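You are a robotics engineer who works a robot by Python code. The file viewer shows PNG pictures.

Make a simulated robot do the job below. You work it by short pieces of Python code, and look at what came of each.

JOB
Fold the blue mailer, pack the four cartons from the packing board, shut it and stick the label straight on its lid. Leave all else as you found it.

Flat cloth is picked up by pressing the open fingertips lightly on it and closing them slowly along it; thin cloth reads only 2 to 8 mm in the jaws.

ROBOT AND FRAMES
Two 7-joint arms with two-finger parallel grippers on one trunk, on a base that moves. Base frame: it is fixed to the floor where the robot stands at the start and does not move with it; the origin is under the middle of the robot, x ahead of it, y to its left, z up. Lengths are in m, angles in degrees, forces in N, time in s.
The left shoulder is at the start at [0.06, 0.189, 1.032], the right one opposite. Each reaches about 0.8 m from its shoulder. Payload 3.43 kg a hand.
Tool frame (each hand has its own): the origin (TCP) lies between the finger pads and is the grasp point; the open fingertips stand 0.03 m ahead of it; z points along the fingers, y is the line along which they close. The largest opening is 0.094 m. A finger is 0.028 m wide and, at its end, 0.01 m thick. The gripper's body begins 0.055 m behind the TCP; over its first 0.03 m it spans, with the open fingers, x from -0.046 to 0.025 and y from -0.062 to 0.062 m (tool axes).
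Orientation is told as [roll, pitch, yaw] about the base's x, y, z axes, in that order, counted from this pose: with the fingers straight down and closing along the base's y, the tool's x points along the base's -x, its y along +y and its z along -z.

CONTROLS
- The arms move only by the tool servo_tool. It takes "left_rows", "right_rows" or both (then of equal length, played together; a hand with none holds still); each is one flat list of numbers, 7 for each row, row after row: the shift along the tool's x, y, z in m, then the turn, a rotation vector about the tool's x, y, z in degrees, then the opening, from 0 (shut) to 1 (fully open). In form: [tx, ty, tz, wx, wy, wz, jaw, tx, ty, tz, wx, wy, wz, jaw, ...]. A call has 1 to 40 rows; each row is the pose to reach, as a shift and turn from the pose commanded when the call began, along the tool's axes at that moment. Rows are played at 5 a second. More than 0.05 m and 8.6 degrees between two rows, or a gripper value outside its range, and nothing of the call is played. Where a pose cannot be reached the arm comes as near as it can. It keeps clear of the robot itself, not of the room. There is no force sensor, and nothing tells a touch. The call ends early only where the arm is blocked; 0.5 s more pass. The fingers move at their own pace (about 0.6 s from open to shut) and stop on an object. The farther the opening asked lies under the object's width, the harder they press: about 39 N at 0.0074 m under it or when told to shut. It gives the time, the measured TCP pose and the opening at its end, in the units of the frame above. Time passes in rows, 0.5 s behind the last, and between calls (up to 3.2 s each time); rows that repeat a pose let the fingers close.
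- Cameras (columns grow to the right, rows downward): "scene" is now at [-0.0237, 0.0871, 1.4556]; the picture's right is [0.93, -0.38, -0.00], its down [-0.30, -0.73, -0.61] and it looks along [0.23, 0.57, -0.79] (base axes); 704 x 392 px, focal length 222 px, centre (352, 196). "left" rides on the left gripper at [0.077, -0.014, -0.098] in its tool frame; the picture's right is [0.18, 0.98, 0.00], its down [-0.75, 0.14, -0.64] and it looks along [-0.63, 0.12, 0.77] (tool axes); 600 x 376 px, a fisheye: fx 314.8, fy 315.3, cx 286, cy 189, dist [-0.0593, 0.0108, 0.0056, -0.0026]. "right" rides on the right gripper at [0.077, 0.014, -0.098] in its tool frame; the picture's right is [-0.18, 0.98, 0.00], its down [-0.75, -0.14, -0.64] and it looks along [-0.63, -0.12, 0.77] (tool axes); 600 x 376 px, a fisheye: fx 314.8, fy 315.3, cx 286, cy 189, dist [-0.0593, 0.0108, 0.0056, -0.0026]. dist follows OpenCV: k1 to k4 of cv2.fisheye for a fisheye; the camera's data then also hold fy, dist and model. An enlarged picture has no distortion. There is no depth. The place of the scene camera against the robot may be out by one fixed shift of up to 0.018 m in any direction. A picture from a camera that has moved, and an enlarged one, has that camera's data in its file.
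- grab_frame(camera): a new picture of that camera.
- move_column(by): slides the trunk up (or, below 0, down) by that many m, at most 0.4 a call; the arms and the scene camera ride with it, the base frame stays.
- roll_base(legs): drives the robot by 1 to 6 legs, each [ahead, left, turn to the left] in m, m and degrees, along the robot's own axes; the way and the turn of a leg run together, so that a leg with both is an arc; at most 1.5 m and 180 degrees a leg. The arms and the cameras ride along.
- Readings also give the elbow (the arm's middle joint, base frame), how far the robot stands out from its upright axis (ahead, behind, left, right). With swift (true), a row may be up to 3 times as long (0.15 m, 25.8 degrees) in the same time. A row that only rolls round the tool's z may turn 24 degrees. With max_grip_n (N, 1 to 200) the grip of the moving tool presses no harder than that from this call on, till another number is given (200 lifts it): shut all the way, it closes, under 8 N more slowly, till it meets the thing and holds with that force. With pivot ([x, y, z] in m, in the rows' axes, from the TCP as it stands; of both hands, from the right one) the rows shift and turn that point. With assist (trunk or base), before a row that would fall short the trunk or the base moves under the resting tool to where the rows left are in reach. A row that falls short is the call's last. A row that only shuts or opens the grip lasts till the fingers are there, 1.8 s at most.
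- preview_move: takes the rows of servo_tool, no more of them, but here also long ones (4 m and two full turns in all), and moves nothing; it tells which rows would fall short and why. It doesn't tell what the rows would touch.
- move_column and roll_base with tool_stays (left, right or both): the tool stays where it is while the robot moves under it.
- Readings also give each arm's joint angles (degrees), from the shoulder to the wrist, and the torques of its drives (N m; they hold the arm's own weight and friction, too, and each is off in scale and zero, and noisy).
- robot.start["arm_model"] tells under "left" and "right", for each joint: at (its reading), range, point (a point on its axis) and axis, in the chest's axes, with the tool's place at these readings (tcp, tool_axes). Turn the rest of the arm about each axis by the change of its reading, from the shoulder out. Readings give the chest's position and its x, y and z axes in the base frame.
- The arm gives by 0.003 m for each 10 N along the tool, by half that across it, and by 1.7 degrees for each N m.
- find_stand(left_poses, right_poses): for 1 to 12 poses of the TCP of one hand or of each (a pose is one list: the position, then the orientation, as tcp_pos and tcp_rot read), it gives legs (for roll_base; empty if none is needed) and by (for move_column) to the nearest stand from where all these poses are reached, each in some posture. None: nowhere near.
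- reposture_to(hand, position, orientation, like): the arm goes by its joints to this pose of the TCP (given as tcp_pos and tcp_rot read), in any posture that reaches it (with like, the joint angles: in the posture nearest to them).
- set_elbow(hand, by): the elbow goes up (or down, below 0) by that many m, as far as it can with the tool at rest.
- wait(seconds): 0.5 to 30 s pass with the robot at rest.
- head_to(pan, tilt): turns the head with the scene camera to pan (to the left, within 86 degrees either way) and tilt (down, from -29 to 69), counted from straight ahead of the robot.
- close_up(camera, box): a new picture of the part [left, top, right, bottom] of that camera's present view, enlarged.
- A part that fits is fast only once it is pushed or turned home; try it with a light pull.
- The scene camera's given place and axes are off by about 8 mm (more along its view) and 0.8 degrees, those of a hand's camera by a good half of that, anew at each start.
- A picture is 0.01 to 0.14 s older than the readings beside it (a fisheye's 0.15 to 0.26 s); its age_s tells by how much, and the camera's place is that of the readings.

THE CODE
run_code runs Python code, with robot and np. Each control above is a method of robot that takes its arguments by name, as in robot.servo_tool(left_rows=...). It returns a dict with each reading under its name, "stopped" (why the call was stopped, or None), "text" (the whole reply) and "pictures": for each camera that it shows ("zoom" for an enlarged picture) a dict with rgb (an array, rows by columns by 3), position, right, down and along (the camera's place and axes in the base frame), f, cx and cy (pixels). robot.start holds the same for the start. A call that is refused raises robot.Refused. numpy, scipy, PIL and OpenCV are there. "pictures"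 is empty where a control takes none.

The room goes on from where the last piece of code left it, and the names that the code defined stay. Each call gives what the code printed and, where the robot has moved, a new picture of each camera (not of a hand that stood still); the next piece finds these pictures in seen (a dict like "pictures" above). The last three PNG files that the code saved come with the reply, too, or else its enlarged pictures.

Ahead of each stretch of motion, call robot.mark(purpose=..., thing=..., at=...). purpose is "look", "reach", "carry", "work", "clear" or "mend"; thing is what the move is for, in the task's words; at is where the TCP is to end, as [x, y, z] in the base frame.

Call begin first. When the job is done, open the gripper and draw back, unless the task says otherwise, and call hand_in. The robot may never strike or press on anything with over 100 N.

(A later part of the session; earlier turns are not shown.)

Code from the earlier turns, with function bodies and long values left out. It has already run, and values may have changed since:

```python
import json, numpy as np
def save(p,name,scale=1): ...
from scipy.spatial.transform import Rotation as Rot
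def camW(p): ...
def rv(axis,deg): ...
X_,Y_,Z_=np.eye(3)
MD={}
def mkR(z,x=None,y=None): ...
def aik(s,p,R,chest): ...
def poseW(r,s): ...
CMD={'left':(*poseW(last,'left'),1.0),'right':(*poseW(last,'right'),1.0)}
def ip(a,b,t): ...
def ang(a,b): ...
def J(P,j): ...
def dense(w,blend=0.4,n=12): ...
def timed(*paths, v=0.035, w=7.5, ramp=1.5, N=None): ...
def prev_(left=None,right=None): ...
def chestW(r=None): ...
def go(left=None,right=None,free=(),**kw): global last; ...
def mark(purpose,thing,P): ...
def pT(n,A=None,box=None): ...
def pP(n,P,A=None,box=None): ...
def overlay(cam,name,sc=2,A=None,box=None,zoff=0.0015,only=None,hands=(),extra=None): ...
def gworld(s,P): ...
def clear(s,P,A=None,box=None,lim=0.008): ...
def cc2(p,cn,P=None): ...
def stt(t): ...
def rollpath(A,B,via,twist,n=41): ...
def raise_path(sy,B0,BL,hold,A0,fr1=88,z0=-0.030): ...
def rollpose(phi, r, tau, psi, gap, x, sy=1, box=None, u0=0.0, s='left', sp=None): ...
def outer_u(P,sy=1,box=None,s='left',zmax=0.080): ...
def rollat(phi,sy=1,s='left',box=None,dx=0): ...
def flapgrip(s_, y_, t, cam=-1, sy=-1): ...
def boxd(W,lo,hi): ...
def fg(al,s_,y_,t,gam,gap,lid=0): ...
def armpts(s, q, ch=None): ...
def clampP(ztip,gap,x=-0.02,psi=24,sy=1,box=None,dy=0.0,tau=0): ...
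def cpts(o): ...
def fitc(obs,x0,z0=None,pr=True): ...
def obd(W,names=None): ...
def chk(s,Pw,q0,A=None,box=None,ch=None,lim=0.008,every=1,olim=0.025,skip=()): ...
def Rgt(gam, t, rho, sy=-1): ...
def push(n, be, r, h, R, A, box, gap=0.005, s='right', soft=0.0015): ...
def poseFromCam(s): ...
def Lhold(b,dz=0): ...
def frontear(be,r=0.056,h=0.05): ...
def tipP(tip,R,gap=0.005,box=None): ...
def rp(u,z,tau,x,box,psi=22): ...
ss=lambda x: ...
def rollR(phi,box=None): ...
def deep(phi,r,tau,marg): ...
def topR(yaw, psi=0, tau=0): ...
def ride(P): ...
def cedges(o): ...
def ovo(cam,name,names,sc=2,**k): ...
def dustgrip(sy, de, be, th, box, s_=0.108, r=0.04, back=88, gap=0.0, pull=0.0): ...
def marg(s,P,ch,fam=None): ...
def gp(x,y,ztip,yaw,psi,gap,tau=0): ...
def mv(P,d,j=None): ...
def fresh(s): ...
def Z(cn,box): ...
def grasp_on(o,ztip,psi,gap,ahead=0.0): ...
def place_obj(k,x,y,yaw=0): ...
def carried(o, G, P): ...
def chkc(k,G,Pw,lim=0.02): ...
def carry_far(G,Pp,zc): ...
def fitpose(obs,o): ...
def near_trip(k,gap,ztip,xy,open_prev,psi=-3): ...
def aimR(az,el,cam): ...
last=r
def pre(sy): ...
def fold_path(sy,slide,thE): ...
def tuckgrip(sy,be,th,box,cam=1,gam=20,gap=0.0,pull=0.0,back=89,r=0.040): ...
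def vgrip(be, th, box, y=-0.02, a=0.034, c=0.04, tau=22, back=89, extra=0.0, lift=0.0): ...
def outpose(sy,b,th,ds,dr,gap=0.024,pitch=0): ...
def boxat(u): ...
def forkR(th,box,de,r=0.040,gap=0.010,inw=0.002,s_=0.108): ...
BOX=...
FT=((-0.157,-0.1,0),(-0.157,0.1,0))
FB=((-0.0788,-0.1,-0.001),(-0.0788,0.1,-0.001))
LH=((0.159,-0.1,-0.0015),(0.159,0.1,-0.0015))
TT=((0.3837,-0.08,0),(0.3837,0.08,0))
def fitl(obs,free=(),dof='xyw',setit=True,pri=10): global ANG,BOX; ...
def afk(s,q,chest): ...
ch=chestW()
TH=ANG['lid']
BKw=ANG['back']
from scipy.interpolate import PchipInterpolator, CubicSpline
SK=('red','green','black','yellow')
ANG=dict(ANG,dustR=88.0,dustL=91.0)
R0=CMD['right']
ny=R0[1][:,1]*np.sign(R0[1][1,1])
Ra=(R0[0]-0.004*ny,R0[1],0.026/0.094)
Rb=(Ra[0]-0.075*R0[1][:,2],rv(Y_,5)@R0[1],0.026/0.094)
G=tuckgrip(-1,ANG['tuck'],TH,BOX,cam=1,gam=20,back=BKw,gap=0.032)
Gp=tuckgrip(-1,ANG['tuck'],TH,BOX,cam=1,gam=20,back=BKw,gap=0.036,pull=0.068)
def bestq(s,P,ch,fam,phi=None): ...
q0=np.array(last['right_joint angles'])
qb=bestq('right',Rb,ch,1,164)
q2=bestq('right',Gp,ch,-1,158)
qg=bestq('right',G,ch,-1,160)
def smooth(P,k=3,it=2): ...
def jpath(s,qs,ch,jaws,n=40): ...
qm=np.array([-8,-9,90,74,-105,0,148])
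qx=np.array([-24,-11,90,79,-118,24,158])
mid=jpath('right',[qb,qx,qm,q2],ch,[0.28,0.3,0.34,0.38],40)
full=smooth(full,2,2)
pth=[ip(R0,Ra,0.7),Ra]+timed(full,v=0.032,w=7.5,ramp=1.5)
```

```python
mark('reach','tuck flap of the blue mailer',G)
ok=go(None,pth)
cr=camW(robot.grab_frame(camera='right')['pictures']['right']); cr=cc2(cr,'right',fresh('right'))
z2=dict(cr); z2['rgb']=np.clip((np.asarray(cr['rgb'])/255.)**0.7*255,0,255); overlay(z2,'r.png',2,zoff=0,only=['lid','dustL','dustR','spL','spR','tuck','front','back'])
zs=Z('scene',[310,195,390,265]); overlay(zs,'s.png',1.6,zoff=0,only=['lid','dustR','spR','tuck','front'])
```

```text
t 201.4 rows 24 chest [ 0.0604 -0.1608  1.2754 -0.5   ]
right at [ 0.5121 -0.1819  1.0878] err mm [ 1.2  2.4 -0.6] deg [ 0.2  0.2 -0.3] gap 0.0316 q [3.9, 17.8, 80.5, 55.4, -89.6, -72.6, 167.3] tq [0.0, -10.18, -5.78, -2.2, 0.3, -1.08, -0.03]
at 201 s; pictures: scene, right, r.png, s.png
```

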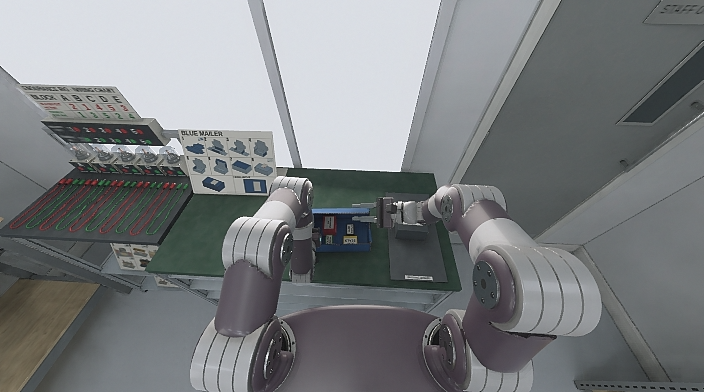

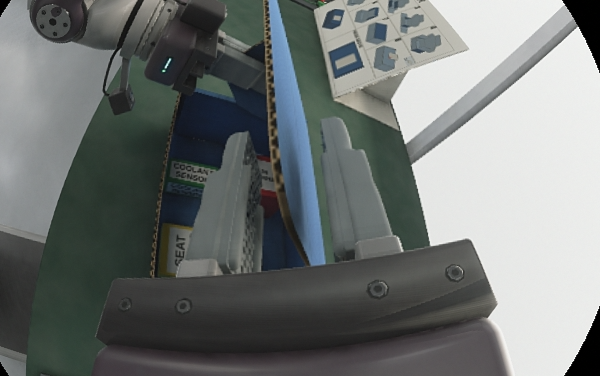

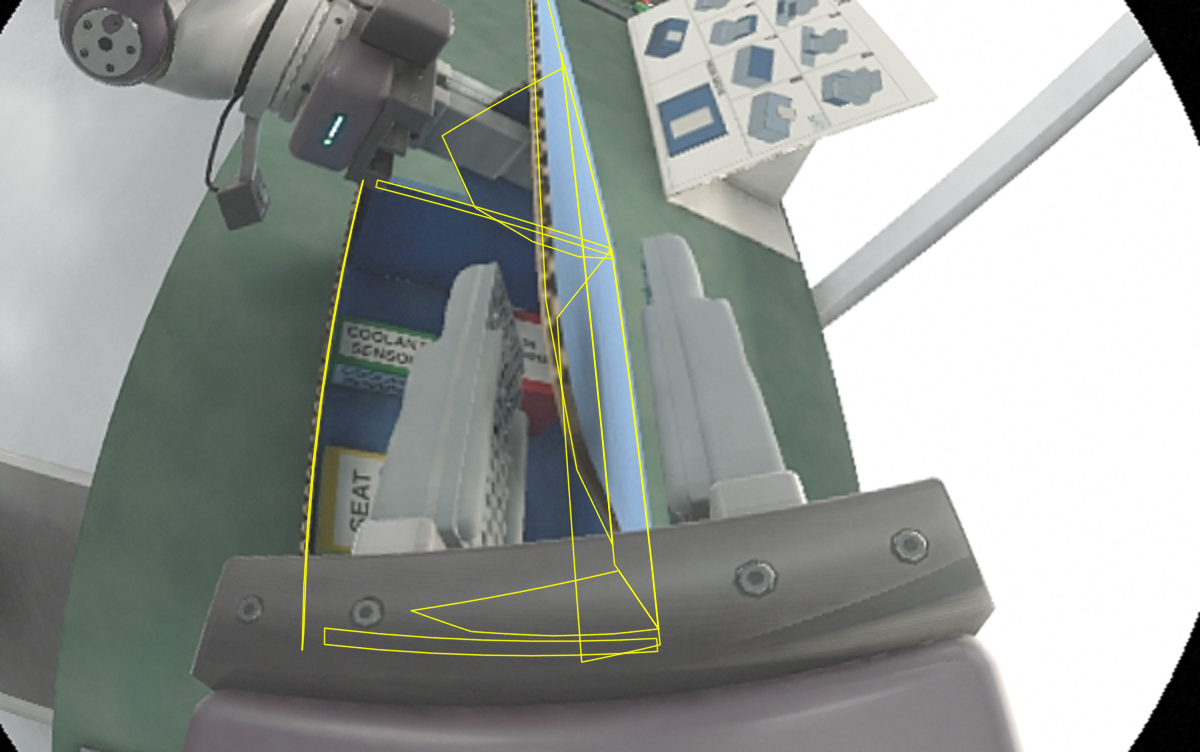

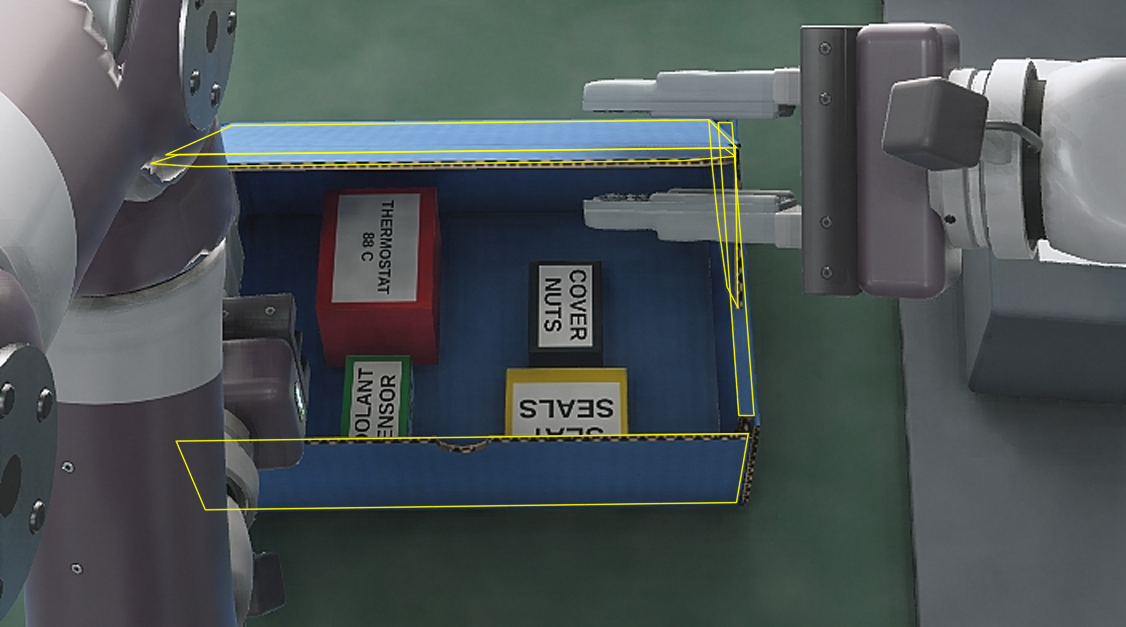

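```python
def vL(be,th,box,y=0.012,a=0.062,c=0.044,tau=25,back=None,extra=0.0,lift=0.0,cam=1,tilt=0.0):
    A=dict(ANG,back=BKw if back is None else back,lid=th,tuck=be); p1=pP('lid',[0.3121-a,y,-0.0015],A,box); p2=pP('tuck',[0.3121+c,y,-0.0015],A,box)
    span=np.linalg.norm(p2-p1); yy=(p2-p1)/span; ey=box[1][:,1]; yy=rv(ey,tilt)@yy
    d=np.cross(yy,ey); d=d if d[2]<0 else -d
    z=d*np.cos(np.radians(tau))-ey*np.sin(np.radians(tau)); R=mkR(z,y=yy)
    if cam*R[:,0]@ey<0: R=mkR(z,y=-yy)
    lo=-np.sign(R[:,0]@(-d))*0.012 if tau else 0
    g=span+extra
    return (p1+yy*(g/2 if tilt else span/2)-(0.03+lift)*z-lo*R[:,0],R,g/0.094)
ch=chestW()
for cam in(1,-1):
  for tau in(0,15,25,35):
    print(cam,tau,[marg('left',vL(be,th,BOX,cam=cam,tau=tau,tilt=ti),ch,-1) for be,th,ti in((86,50,0),(104,58,0),(104,68,0),(104,89,20))])
P=vL(86,50,BOX); print(P,clear('left',P,dict(ANG,lid=50,tuck=86),BOX,0.02))
P=vL(104,89,BOX,tilt=20,extra=0.025); print(P,clear('left',P,dict(ANG,lid=89,tuck=88),BOX,0.02))
```

```text
1 0 [None, (3, [160, -9, 127]), (46, [45, -10, -116]), (51, [32, -14, -102])]
1 15 [(13, [-151, -33, 74]), (44, [-120, -15, 41]), (45, [-41, -16, -39]), (50, [-31, -20, -49])]
1 25 [(28, [-135, -37, 56]), (50, [-103, -25, 19]), (47, [-64, -26, -23]), (50, [-53, -30, -36])]
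1 35 [(37, [-126, -45, 45]), (51, [-100, -36, 10]), (50, [-75, -37, -20]), (51, [-69, -39, -28])]
-1 0 [None, (3, [160, -9, -53]), (46, [45, -10, 64]), (51, [32, -14, 78])]
-1 15 [(13, [-151, -33, -106]), (38, [-126, -16, -133]), (34, [-37, -18, 137]), (43, [-29, -22, 128])]
-1 25 [(28, [-135, -37, -124]), (29, [-122, -29, -140]), (26, [-54, -29, 146]), (34, [-47, -32, 138])]
-1 35 [(36, [-126, -45, -135]), (21, [-115, -39, -151]), (21, [-68, -39, 151]), (28, [-62, -41, 144])]
(array([ 0.5249, -0.0844,  1.0322]), array([[-0.0343,  0.9976, -0.0604],
       [ 0.9061,  0.0055, -0.423 ],
       [-0.4216, -0.0692, -0.9041]]), np.float64(0.8565342195745793)) f+/lid:-0.6 f-/tuck:-0.3
(array([ 0.4869, -0.0846,  0.9532]), array([[ 0.1461,  0.9339,  0.3264],
       [ 0.9071,  0.0051, -0.4208],
       [-0.3947,  0.3575, -0.8464]]), np.float64(1.0010732833374694)) f+/lid:-0.8 f-/front:18.7
at 201 s; pictures: none, as the robot has not moved
```

```python
L0=CMD['left']; nyL=L0[1][:,1]*np.sign(L0[1][1,1])
La=(L0[0]+0.004*nyL,L0[1],0.026/0.094)
Lb=(La[0]-0.066*L0[1][:,2]+np.array([0,0,0.004]),rv(Y_,8)@L0[1],0.028/0.094)
THV=51.0; BEV=86.0
V0=vL(BEV,THV,BOX,tau=28,extra=0.012,lift=0.022); Vup=vL(BEV,THV,BOX,tau=28,extra=0.012,lift=0.06)
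Lc=ip(Lb,Vup,0.16); Lc=(np.array([0.465,0.075,1.035]),Lc[1],0.45)
Ld=ip(Lb,Vup,0.55); Ld=(np.array([0.485,0.045,1.105]),Ld[1],0.8)
fullL=dense([La,Lb,Lc,Ld,Vup,V0],[0,0.25,0.45,0.45,0.45,0],10)
pL=[ip(L0,La,0.7),La]+timed(fullL,v=0.032,w=7.5,ramp=1.5); print(len(pL))
n0=7
def rollR(u): 
    be=ANG['tuck']+(BEV-ANG['tuck'])*u; th=TH+(THV-TH)*u
    return tuckgrip(-1,be,th,BOX,cam=1,gam=20,back=BKw),dict(ANG,tuck=be,lid=th)
NR=15; k=np.arange(NR)+0.5; sp=np.minimum(1,np.minimum(k,NR-k)/1.5); us=np.r_[np.zeros(n0),np.cumsum(sp)/sp.sum()]
us=np.r_[us,np.ones(max(0,len(pL)-len(us)))]; pR=[rollR(u)[0] for u in us]; AA=[rollR(u)[1] for u in us]
pL=pL+[pL[-1]]*(len(pR)-len(pL))
chk('left',pL,last['left_joint angles'],AA,BOX,lim=0.025,skip=SK)
chk('right',pR,last['right_joint angles'],AA,BOX,lim=0.012,every=3,skip=SK)
from scipy.spatial import cKDTree
def hh(PL,PR):
    a=np.vstack(list(gworld('left',PL).values())); b=np.vstack(list(gworld('right',PR).values())); return cKDTree(a).query(b)[0].min()
print([round(hh(a,b),3) for a,b in zip(pL,pR)])
```

```text
20
reach 22 of 22
0 [0.534 0.016 0.998] 0.19 [-5, 61, 38, 105, 8, -104, 6] f+/lid:14.2 f+/dustL:9.1 f-/lid:5.8 f-/dustL:3.8 body/dustL:23.8 
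1 [0.534 0.017 0.998] 0.28 [-5, 61, 38, 105, 7, -104, 6] f+/lid:18.7 f+/dustL:14.2 f-/lid:5.7 f-/dustL:6.4 body/dustL:23.9 
2 [0.524 0.016 1.001] 0.28 [-5, 56, 45, 103, 8, -102, 6] f+/lid:22.2 f+/dustL:14.2 f-/lid:12.2 f-/dustL:6.7 
3 [0.493 0.015 1.008] 0.29 [-6, 50, 50, 108, 9, -103, 7] f+/dustL:14.6 f-/dustL:7.8 
4 [0.469 0.025 1.017] 0.32 [-1, 42, 56, 112, 1, -101, 2] f-/dustL:9.8 
5 [0.467 0.052 1.027] 0.39 [16, 35, 58, 113, -19, -93, -10] f-/dustL:20.7 
6 [0.467 0.064 1.038] 0.46 [24, 29, 57, 114, -32, -82, -15]  
7 [0.47  0.066 1.05 ] 0.52 [28, 25, 54, 115, -40, -73, -15]  
8 [0.473 0.063 1.063] 0.59 [29, 21, 51, 116, -47, -64, -14]  
9 [0.477 0.057 1.076] 0.65 [28, 18, 46, 117, -55, -57, -10] f-/tuck:12.7 
10 [0.481 0.05  1.086] 0.71 [27, 16, 43, 117, -64, -50, -4] f-/tuck:-1.3 
11 [0.486 0.041 1.093] 0.76 [25, 14, 42, 114, -74, -45, 4] f-/tuck:-1.3 
12 [0.491 0.03  1.097] 0.81 [22, 16, 37, 113, -83, -42, 11] f-/tuck:-1.4 
13 [0.497 0.017 1.097] 0.85 [19, 17, 35, 110, -93, -39, 19] f-/tuck:7.7 
14 [0.503 0.002 1.095] 0.88 [15, 19, 34, 105, -105, -38, 29] f-/tuck:15.8 
15 [ 0.509 -0.014  1.092] 0.91 [12, 20, 35, 99, -116, -39, 39] f-/tuck:21.1 
16 [ 0.516 -0.031  1.087] 0.94 [8, 22, 37, 92, -127, -41, 48] f-/tuck:24.2 
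17 [ 0.522 -0.049  1.08 ] 0.97 [4, 28, 31, 89, -134, -43, 54] f-/tuck:23.9 
18 [ 0.525 -0.067  1.059] 0.98 [1, 31, 33, 84, -137, -44, 56] f+/lid:22.4 f-/tuck:11.2 
19 [ 0.524 -0.072  1.05 ] 0.98 [0, 34, 29, 86, -135, -42, 55] f+/lid:16.5 f-/tuck:9.5 
20 [ 0.524 -0.072  1.05 ] 0.98 [0, 34, 29, 86, -135, -42, 55] f+/lid:18.1 f-/tuck:14.6 
21 [ 0.524 -0.072  1.05 ] 0.98 [0, 34, 29, 86, -135, -42, 55] f+/lid:18.7 f-/tuck:16.1 
reach 22 of 22
0 [ 0.511 -0.184  1.088] 0.0 [4, 20, 75, 61, -89, -73, 165] f+/tuck:-1.5 f-/tuck:-1.5 
3 [ 0.511 -0.184  1.088] 0.0 [4, 23, 70, 66, -89, -73, 163] f+/tuck:-1.5 f-/tuck:-1.5 
6 [ 0.511 -0.184  1.088] 0.0 [4, 23, 70, 66, -89, -73, 163] f+/tuck:-1.5 f-/tuck:-1.5 
9 [ 0.498 -0.184  1.076] 0.0 [4, 24, 74, 66, -82, -76, 139] f+/tuck:-1.5 f-/tuck:-1.5 
12 [ 0.487 -0.184  1.057] 0.0 [5, 30, 77, 63, -77, -83, 111] f+/tuck:-1.5 f-/tuck:-1.5 
15 [ 0.481 -0.184  1.036] 0.0 [5, 41, 79, 52, -76, -91, 89] f+/tuck:-1.5 f-/tuck:-1.5 
18 [ 0.482 -0.184  1.016] 0.0 [5, 55, 73, 44, -77, -99, 68] f+/tuck:-1.5 f-/tuck:-1.5 
21 [ 0.486 -0.184  1.002] 0.0 [4, 65, 69, 34, -79, -103, 55] f+/tuck:-1.5 f-/tuck:-1.5 f-/dustR:4.7 body/feR:7.5 body/outR:4.5 body/spR:4.7 body/inR:11.0 body~board:21
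[np.float64(0.125), np.float64(0.126), np.float64(0.126), np.float64(0.13), np.float64(0.148), np.float64(0.175), np.float64(0.183), np.float64(0.178), np.float64(0.168), np.float64(0.158), np.float64(0.149), np.float64(0.14), np.float64(0.13), np.float64(0.12), np.float64(0.109), np.float64(0.099), np.float64(0.09), np.float64(0.079), np.float64(0.06), np.float64(0.055), np.float64(0.057), np.float64(0.058)]
at 201 s; pictures: none, as the robot has not moved
```

```python
THV=45.0
V0=vL(BEV,THV,BOX,tau=28,extra=0.012,lift=0.020); Vup=vL(BEV,THV,BOX,tau=28,extra=0.012,lift=0.055)
Lc=ip(Lb,Vup,0.18); Lc=(np.array([0.468,0.078,1.04]),Lc[1],0.4)
Ld=ip(Lb,Vup,0.66); Ld=(np.array([0.515,0.065,1.125]),Ld[1],0.7)
fullL=dense([La,Lb,Lc,Ld,Vup,V0],[0,0.22,0.45,0.45,0.45,0],10)
pL=[ip(L0,La,0.7),La]+timed(fullL,v=0.032,w=7.2,ramp=1.5); print(len(pL))
n0=6; NR=14; k=np.arange(NR)+0.5; sp=np.minimum(1,np.minimum(k,NR-k)/1.5); us=np.r_[np.zeros(n0),np.cumsum(sp)/sp.sum()]
us=np.r_[us,np.ones(max(0,len(pL)-len(us)))]; pR=[rollR(u)[0] for u in us]; AA=[rollR(u)[1] for u in us]
pL=pL+[pL[-1]]*(len(pR)-len(pL))
chk('left',pL,last['left_joint angles'],AA,BOX,lim=0.025,skip=SK)
chk('right',pR,last['right_joint angles'],AA,BOX,lim=0.016,every=3,skip=SK,olim=0.04)
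print([float(round(hh(a,b),3)) for a,b in zip(pL,pR)])
pre=[J(G,0.1),J(G,0),J(G,0)]
r=prev_([L0]*3+pL,pre+pR)
```

```text
21
reach 21 of 21
0 [0.534 0.016 0.998] 0.19 [-5, 61, 38, 105, 8, -104, 6] f+/lid:14.2 f+/dustL:9.1 f-/lid:5.8 f-/dustL:3.8 body/dustL:23.8 
1 [0.534 0.017 0.998] 0.28 [-5, 56, 45, 100, 7, -102, 5] f+/lid:18.7 f+/dustL:14.2 f-/lid:5.7 f-/dustL:6.4 body/dustL:23.9 
2 [0.524 0.016 1.001] 0.28 [-5, 52, 51, 99, 8, -101, 5] f+/lid:22.1 f+/dustL:14.2 f-/lid:12.2 f-/dustL:6.7 
3 [0.493 0.015 1.008] 0.29 [-6, 46, 56, 104, 9, -101, 6] f+/dustL:14.6 f-/dustL:7.8 
4 [0.469 0.024 1.017] 0.31 [-1, 39, 61, 109, 2, -99, 2] f-/dustL:9.4 
5 [0.468 0.047 1.027] 0.35 [14, 32, 62, 110, -17, -91, -8] f-/dustL:18.3 
6 [0.47  0.064 1.038] 0.39 [24, 26, 60, 111, -31, -80, -12]  
7 [0.474 0.07  1.049] 0.43 [28, 23, 56, 113, -40, -71, -12]  
8 [0.48  0.073 1.06 ] 0.47 [30, 17, 56, 110, -50, -61, -8]  
9 [0.486 0.073 1.072] 0.51 [30, 16, 51, 111, -59, -54, -3] f-/tuck:18.3 
10 [0.492 0.071 1.084] 0.56 [30, 16, 46, 110, -69, -49, 4] f-/tuck:16.1 
11 [0.499 0.069 1.095] 0.6 [29, 16, 42, 108, -81, -45, 13] f-/tuck:20.4 
12 [0.505 0.063 1.104] 0.64 [27, 15, 40, 104, -94, -43, 24]  
13 [0.511 0.055 1.11 ] 0.69 [25, 18, 35, 103, -105, -43, 32]  
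14 [0.517 0.043 1.113] 0.74 [22, 20, 33, 100, -115, -44, 41]  
15 [0.523 0.026 1.112] 0.79 [18, 20, 35, 93, -124, -46, 49]  
16 [0.528 0.003 1.107] 0.84 [13, 24, 32, 90, -131, -47, 55]  
17 [ 0.533 -0.021  1.099] 0.9 [9, 28, 29, 87, -137, -49, 60]  
18 [ 0.538 -0.047  1.089] 0.96 [4, 33, 27, 82, -142, -52, 65]  
19 [ 0.537 -0.068  1.068] 0.98 [1, 35, 31, 76, -144, -53, 67] f+/lid:24.8 f-/tuck:20.7 
20 [ 0.536 -0.073  1.059] 0.98 [0, 37, 28, 78, -143, -51, 65] f+/lid:17.2 f-/tuck:15.1 
reach 21 of 21
0 [ 0.511 -0.184  1.088] 0.0 [4, 20, 75, 61, -89, -73, 165] f+/lid:15.1 f+/tuck:-1.5 f-/lid:15.1 f-/tuck:-1.5 
3 [ 0.511 -0.184  1.088] 0.0 [4, 23, 70, 66, -89, -73, 163] f+/lid:15.1 f+/tuck:-1.5 f-/lid:15.1 f-/tuck:-1.5 
6 [ 0.509 -0.184  1.087] 0.0 [4, 21, 73, 64, -88, -73, 160] f+/lid:15.1 f+/tuck:-1.5 f-/lid:15.1 f-/tuck:-1.5 
9 [ 0.496 -0.184  1.072] 0.0 [4, 23, 79, 62, -80, -78, 131] f+/lid:15.1 f+/tuck:-1.5 f-/lid:15.1 f-/tuck:-1.5 
12 [ 0.489 -0.184  1.054] 0.0 [5, 33, 78, 59, -76, -86, 104] f+/lid:15.1 f+/tuck:-1.5 f-/lid:15.1 f-/tuck:-1.5 
15 [ 0.488 -0.184  1.036] 0.0 [5, 44, 79, 47, -75, -94, 83] f+/lid:15.1 f+/tuck:-1.5 f-/lid:15.1 f-/tuck:-1.5 
18 [ 0.492 -0.184  1.019] 0.0 [4, 57, 77, 32, -77, -100, 65] f+/lid:15.1 f+/tuck:-1.5 f-/lid:15.1 f-/tuck:-1.5 f-/dustR:6.2 body/outR:13.5 body/spR:13.5 
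20 [ 0.493 -0.184  1.017] 0.0 [4, 59, 75, 32, -77, -101, 63] f+/lid:15.1 f+/tuck:-1.5 f-/lid:15.1 f-/tuck:-1.5 f-/dustR:4.7 body/feR:15.9 body/outR:12.1 body/spR:12.1 body/inR:15.8 
[0.125, 0.126, 0.126, 0.13, 0.146, 0.17, 0.184, 0.186, 0.182, 0.179, 0.175, 0.172, 0.168, 0.162, 0.155, 0.143, 0.127, 0.109, 0.09, 0.065, 0.057]
preview: every row is in reach
at 201 s; pictures: scene
```

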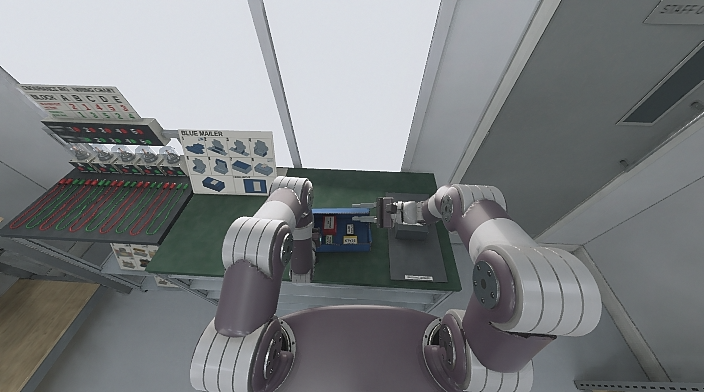

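```python
mark('reach','tuck flap of the blue mailer',G)
go(None,[J(G,0)])
if 0.005<last['right_finger_gap']<0.008:
    mark('work','tuck flap of the blue mailer',pR[-1])
    ok=go(pL,pR)
    ANG=dict(AA[-1],dustL=88.0)
    def look(s,name,only=('lid','dustL','dustR','spL','spR','tuck','front','back'),sc=2,g=0.7,hands=(),zoff=0):
        c=cc2(camW(robot.grab_frame(camera=s)['pictures'][s]),s,fresh(s))
        z2=dict(c); z2['rgb']=np.clip((np.asarray(c['rgb'])/255.)**g*255,0,255); overlay(z2,name,sc,zoff=zoff,only=only,hands=hands); return c
    cl=look('left','l.png'); cr=look('right','r.png')
    zs=Z('scene',[310,195,390,265]); overlay(zs,'s.png',1.6,zoff=0,only=['lid','dustR','spR','tuck','front'])
```

```text
t 202.0 rows 1 chest [ 0.0604 -0.1607  1.2754 -0.5   ]
right at [ 0.5123 -0.182   1.0882] err mm [ 1.4  2.3 -0.2] deg [ 0.2  0.  -0.1] gap 0.0061 q [4.0, 17.7, 80.5, 55.4, -89.6, -72.6, 167.3] tq [0.03, -10.29, -5.31, -2.03, 0.24, -1.0, -0.02]
t 206.7 rows 21 chest [ 0.0602 -0.1594  1.2771 -0.5   ]
left at [ 0.5353 -0.0743  1.0575] err mm [-0.7 -1.1 -1.1] deg [ 0.  -0.   0.1] gap 0.0922 q [-0.5, 52.3, -2.0, 98.1, -140.2, -47.3, 61.8] tq [0.44, -14.95, -7.78, -3.32, 0.35, -0.4, -0.15]
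right at [ 0.4933 -0.1817  1.017 ] err mm [ 0.3  2.6 -0.3] deg [-0.1  0.4 -0.4] gap 0.0061 q [4.4, 58.2, 77.8, 28.9, -76.6, -100.2, 64.2] tq [-0.3, -11.08, -3.77, -1.48, 0.12, -1.26, -0.11]
at 207 s; pictures: scene, right, left, l.png, r.png, s.png
```

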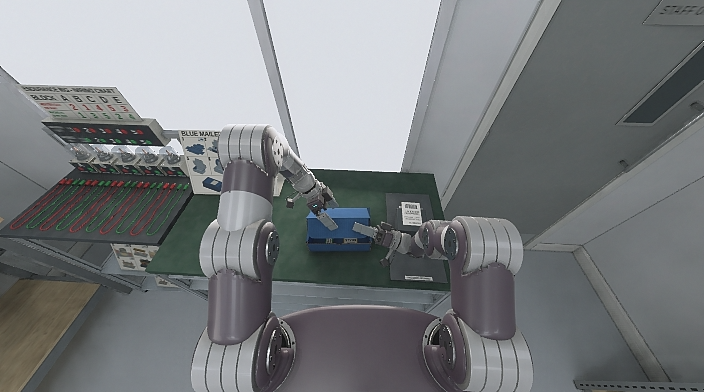

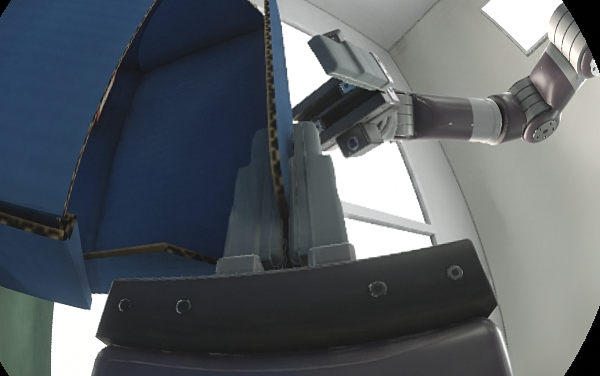

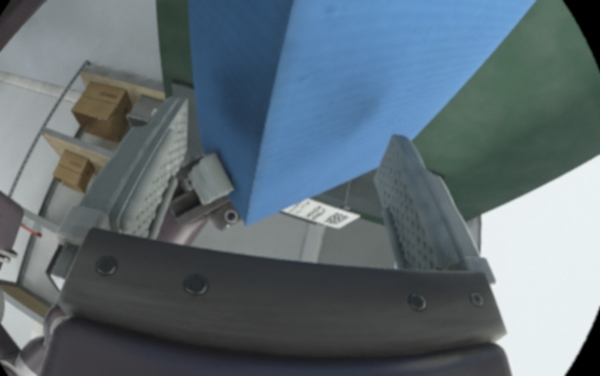

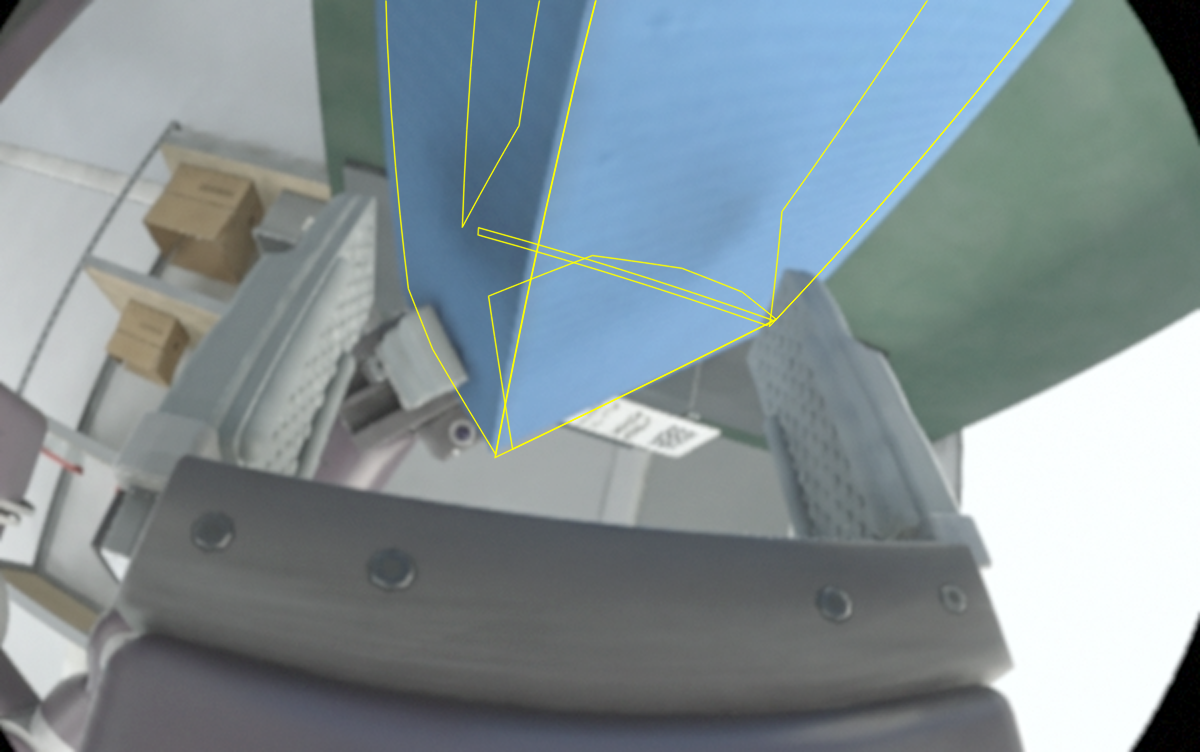

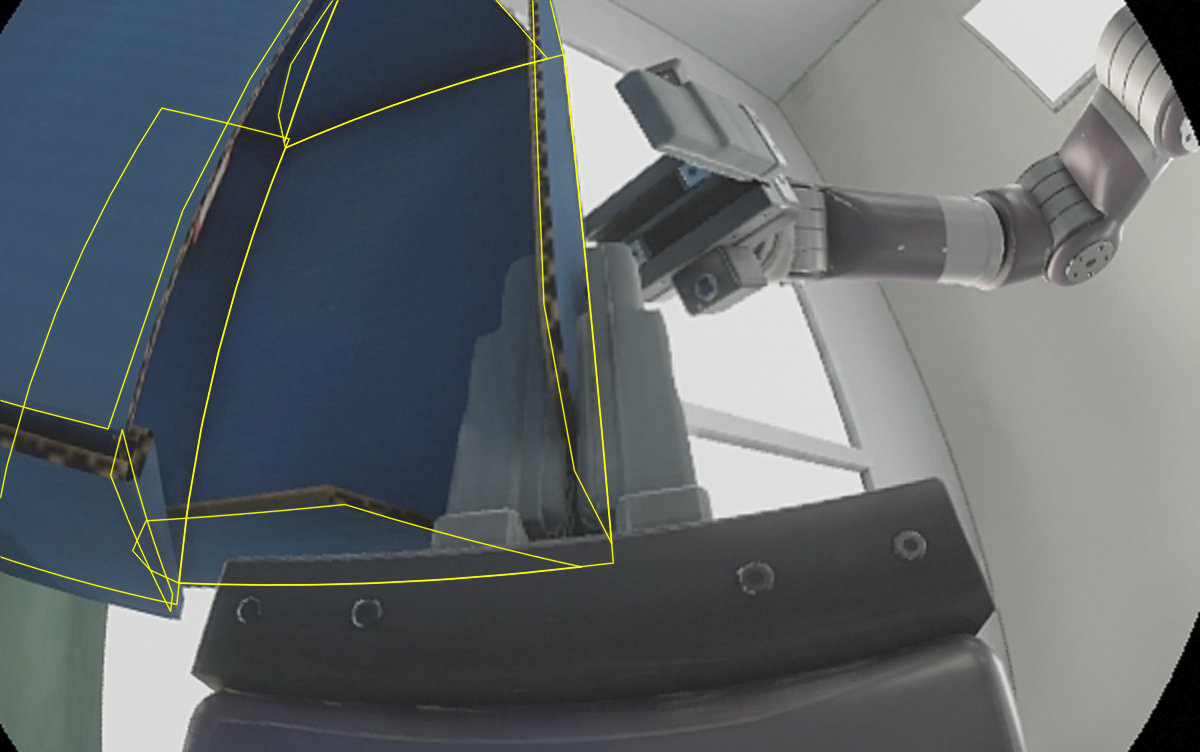

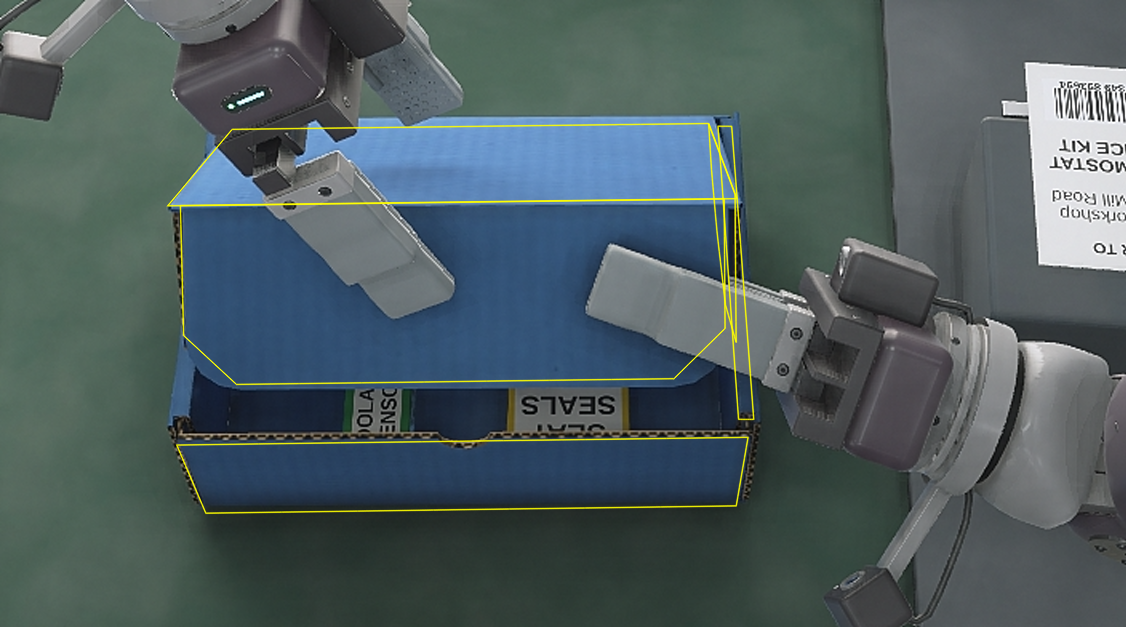

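```python
LCo=((0.3121,-0.1,-0.001),(0.3121,0.1,-0.001))
obs=[(zs,1.6,464,436,'front',(-0.157,0,0)),(zs,1.6,300,437,'front',*FT),(zs,1.6,680,433,'front',*FT),
 (zs,1.6,215,511,'front',*FB),(zs,1.6,730,505,'front',*FB),(zs,1.6,480,118,'lid',*LH),(zs,1.6,716,116,'lid',(0.159,-0.1118,-0.0015)),
 (zs,1.6,168,205,'lid',(0.3121,0.1118,-0.001)),(zs,1.6,739,197,'lid',(0.3121,-0.1118,-0.001)),
 (zs,1.6,260,388,'tuck',*TT),(zs,1.6,650,385,'tuck',*TT),
 (cr,2,130,430,'front',(-0.157,-0.1198,0)),(cr,2,290,24,'front',*FT),(cr,2,331,490,'dustR',(0.2813,-0.1799,0)),(cr,2,287,143,'lid',(0.159,0.1118,0)),(cr,2,537,100,'tuck',*TT),(cr,2,551,300,'tuck',*TT),
 (cl,2,492,450,'lid',(0.3121,-0.1118,-0.001)),(cl,2,586,2,'lid',*LCo),(cl,2,1070,2,'lid',*LH),(cl,2,835,272,'lid',*LH),(cl,2,377,50,'tuck',*TT),(cl,2,386,200,'tuck',*TT)]
_b,_A=fitl(obs,('back','lid','tuck','front','dustR'),'xywz',setit=False)
_b,_A=fitl(obs,('back','lid','tuck','front','dustR'),'xywzrp',setit=False)
```

```text
box [ 0.558  -0.0984  0.8613] rpy [0.  0.  0.2] {'back': 91.2, 'lid': 47.2, 'tuck': 82.8, 'front': 86.4, 'dustR': 90.0} res mm [ 0.6  0.3  0.1  0.  -0.  -0.1  3.2  0.9  1.8  0.5 -0.   1.6 -0.7  0.2  4.6 -1.1 -0.3  2.  -0.6  1.3  1.3 -0.3 -1.6]
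box [ 0.5578 -0.0981  0.8614] rpy [0.1 0.2 0.2] {'back': 91.3, 'lid': 47.3, 'tuck': 82.7, 'front': 86.2, 'dustR': 90.0} res mm [ 0.7  0.3  0.2  0.  -0.   0.   3.3  0.8  1.7  0.5 -0.1  1.3 -1.1  0.   4.4 -1.1 -0.2  2.  -0.6  1.3  1.4 -0.2 -1.6]
at 207 s; pictures: none, as the robot has not moved
```

```python
_b,_A=fitl(obs,('back','lid','tuck','front'),'xywz',setit=True)
BKw=ANG['back']; TH=ANG['lid']; B_=ANG['tuck']
def rel_tuck(P,A,box):
    t,R=pT('tuck',A,box); return (R.T@(P[0]-t),R.T@P[1],P[2])
gR=rel_tuck(CMD['right'],ANG,BOX)
def Rt(be,th): return pP('tuck',gR,dict(ANG,tuck=be,lid=th),BOX)
for be in(83,86,88,90):
    M=pP('tuck',rel_tuck(J(poseW(last,'right'),0.065),ANG,BOX),dict(ANG,tuck=be),BOX); print(be,clear('right',M,dict(ANG,tuck=be),BOX,0.012))
BEV=86.5
V1=vL(BEV,TH,BOX,tau=28,extra=-0.003,lift=0.0)
print(V1,CMD['left'][0], ang(V1,CMD['left']))
N=5; us=[0.2,0.5,0.78,0.95,1.0]
a=[ip(CMD['left'],V1,u) for u in us]; b=[Rt(B_+(BEV-B_)*min(1,u*1.3),TH) for u in us]
R1=b[-1]; nout=-pT('tuck',dict(ANG,tuck=BEV),BOX)[1][:,2]
print(nout)
R2=(R1[0]+0.004*nout,R1[1],0.018/0.094)
print(clear('right',R2,dict(ANG,tuck=BEV),BOX,0.012))
r=prev_(a+[V1]*3,b+[R1,R2,R2])
```

```text
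box [ 0.558  -0.098   0.8613] rpy [0.  0.  0.2] {'back': 91.3, 'lid': 47.2, 'tuck': 82.8, 'front': 86.5} res mm [ 1.   0.2  0.1 -0.   0.  -0.   3.5  0.9  2.1  0.5  0.1  1.3 -0.7  1.8  4.4 -1.1 -0.3  1.9 -0.5  1.3  1.4 -0.3 -1.6]
83 f+/tuck:-0.4 f-/tuck:2.5 f-/dustR:2.6 body/outR:9.4 body/spR:9.4
86 f+/tuck:-0.4 f-/tuck:2.5 f-/dustR:0.7 body/outR:8.3 body/spR:8.3 body/inR:12.0
88 f+/tuck:-0.4 f-/tuck:2.5 f-/dustR:-0.2 body/feR:11.7 body/outR:7.7 body/spR:7.7 body/inR:11.6
90 f+/tuck:-0.4 f-/tuck:2.5 f-/dustR:-1.1 body/feR:11.3 body/outR:7.3 body/spR:7.3 body/inR:11.3
(array([ 0.5321, -0.0826,  1.0399]), array([[-0.0611,  0.9922, -0.1088],
       [ 0.8828,  0.0028, -0.4698],
       [-0.4658, -0.1248, -0.876 ]]), np.float64(0.8214897526453475)) [ 0.536  -0.0732  1.0586] 1.8083258660868442
[-0.7064 -0.002   0.7078]
f+/tuck:9.7 f-/tuck:3.7 f-/dustR:-1.3 body/outR:12.0 body/spR:12.0
preview: every row is in reach
at 207 s; pictures: scene
```

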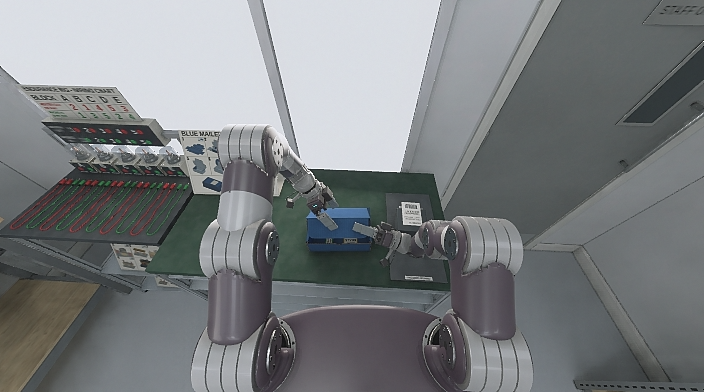

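```python
BEV=83.0
V1=vL(BEV,TH,BOX,tau=28,extra=-0.003,lift=0.0)
a=[ip(CMD['left'],V1,u) for u in (0.25,0.6,0.87,1.0)]
R1=CMD['right']; nout=-pT('tuck',ANG,BOX)[1][:,2]
R2=(R1[0]+0.0035*nout,R1[1],0.016/0.094)
mark('reach','lid and tuck flap of the blue mailer',V1)
ok=go(a)
cl=look('left','l.png'); cr=look('right','r.png')
z1=Z('left',[150,60,450,250]); save(z1,'s.png',1.5)
```

```text
t 208.3 rows 4 chest [ 0.0603 -0.1595  1.2771 -0.5   ]
left at [ 0.5328 -0.0839  1.0409] err mm [ 0.9 -1.3  0.1] deg [ 0.1 -0.   0.4] gap 0.0801 q [-1.9, 53.6, -0.9, 98.0, -137.7, -44.7, 60.1] tq [-0.23, -13.79, -7.19, -2.39, 0.16, -0.5, -0.09]
at 208 s; pictures: scene, left, l.png, r.png, s.png
```

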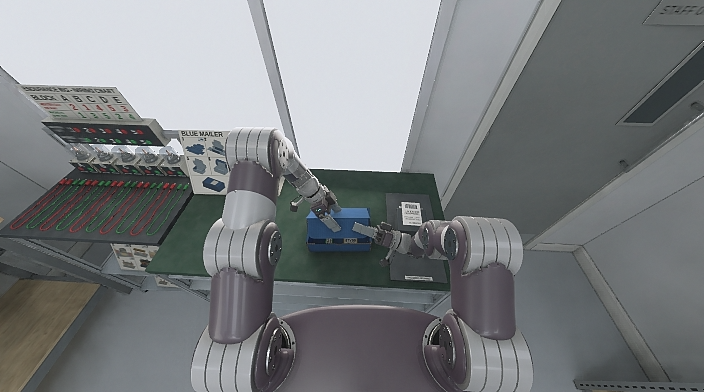

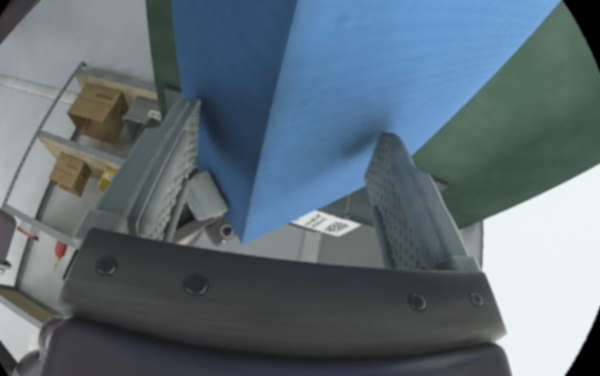

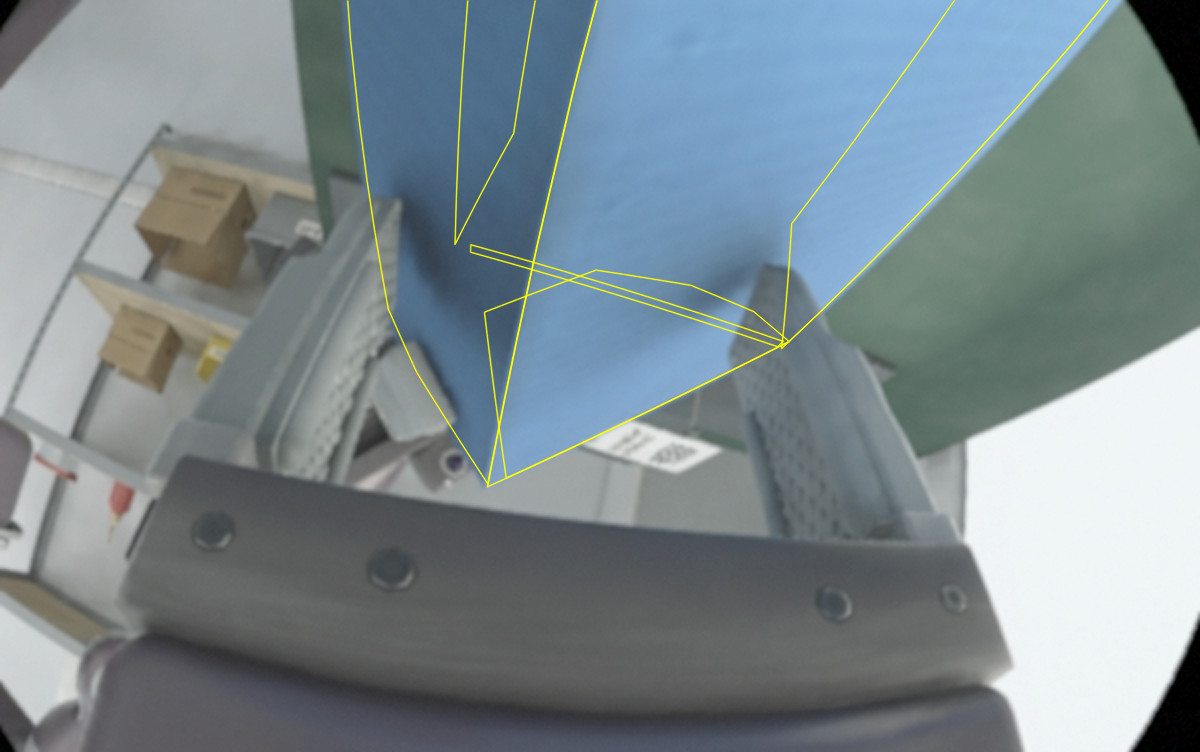

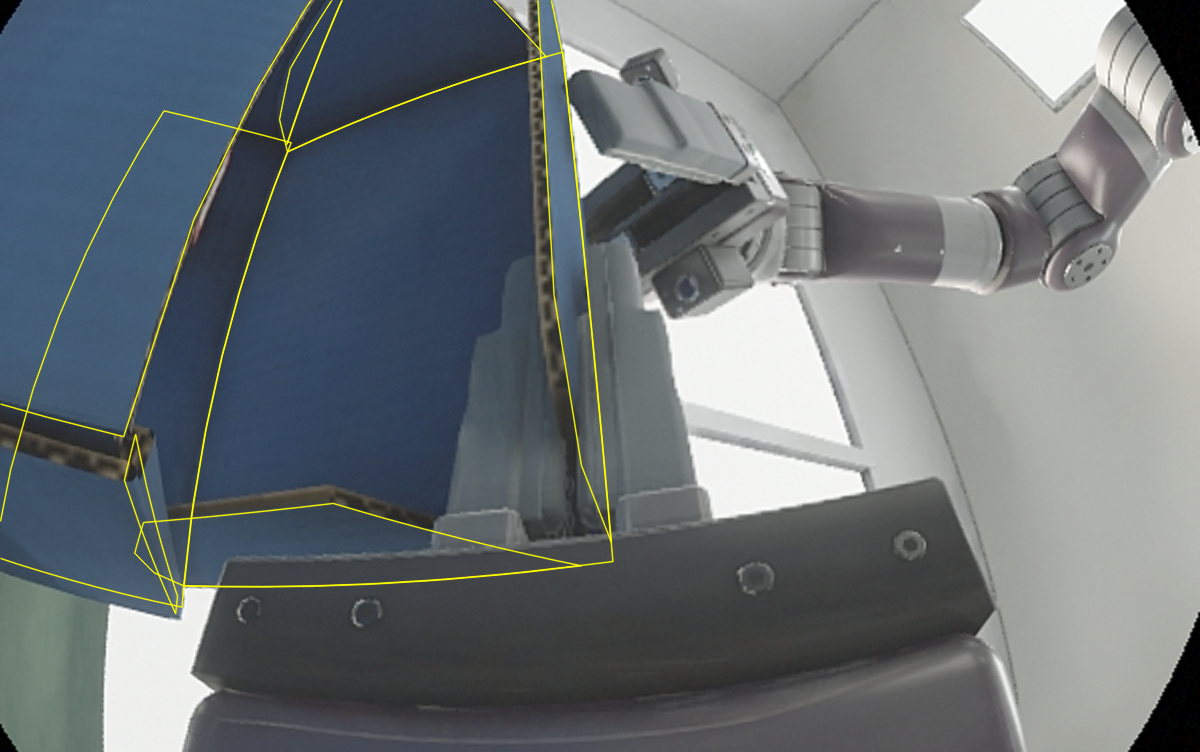

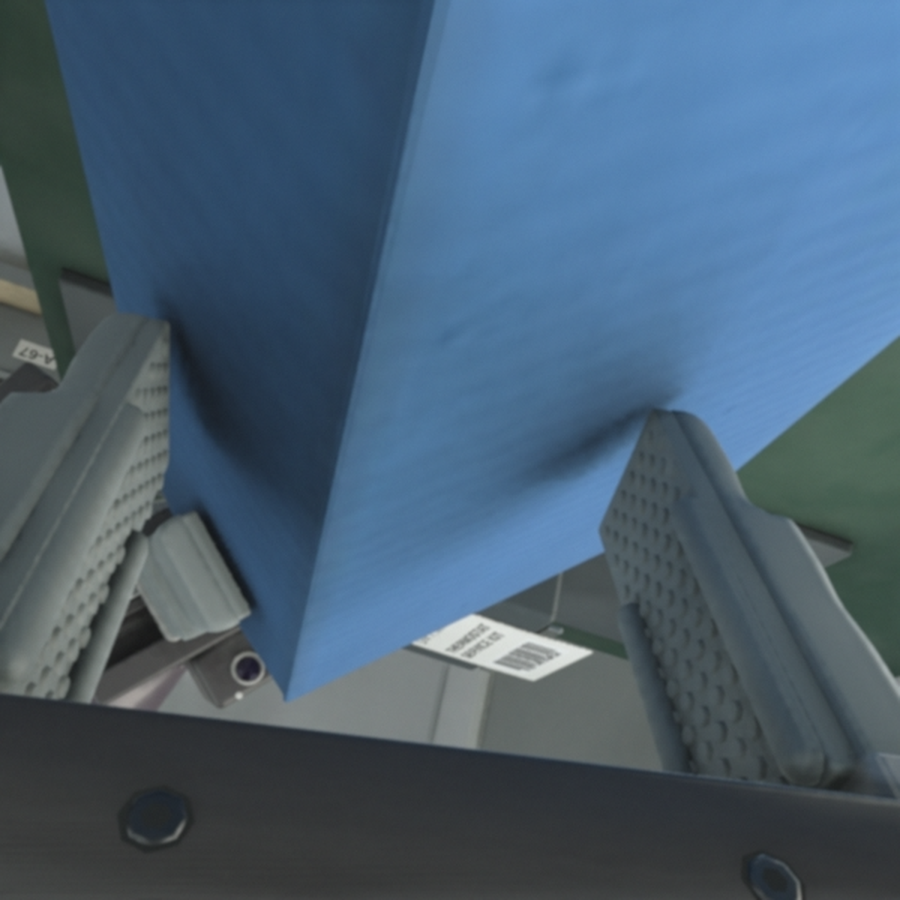

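```python
mark('clear','tuck flap of the blue mailer',R2)
ok=go(None,[R2,R2])
print(last['left_finger_gap'],CMD['left'][2]*0.094,last['left_joint torques'])
cl=look('left','l.png'); cr=look('right','r.png')
zs=Z('scene',[310,195,390,265]); overlay(zs,'s.png',1.6,zoff=0,only=['lid','dustR','spR','tuck','front'])
```

```text
t 208.9 rows 2 chest [ 0.0606 -0.1588  1.279  -0.5   ]
right at [ 0.4908 -0.183   1.0197] err mm [ 0.   1.3 -0.2] deg [-0.1  0.  -0.4] gap 0.0162 q [4.4, 57.3, 78.6, 29.4, -76.7, -100.4, 63.6] tq [0.0, -11.17, -3.65, -1.63, 0.1, -1.34, 0.0]
0.08 0.07924966051392675 [-0.15, -13.14, -7.87, -3.2, 0.1, -0.16, -0.11]
at 209 s; pictures: scene, right, l.png, r.png, s.png
```

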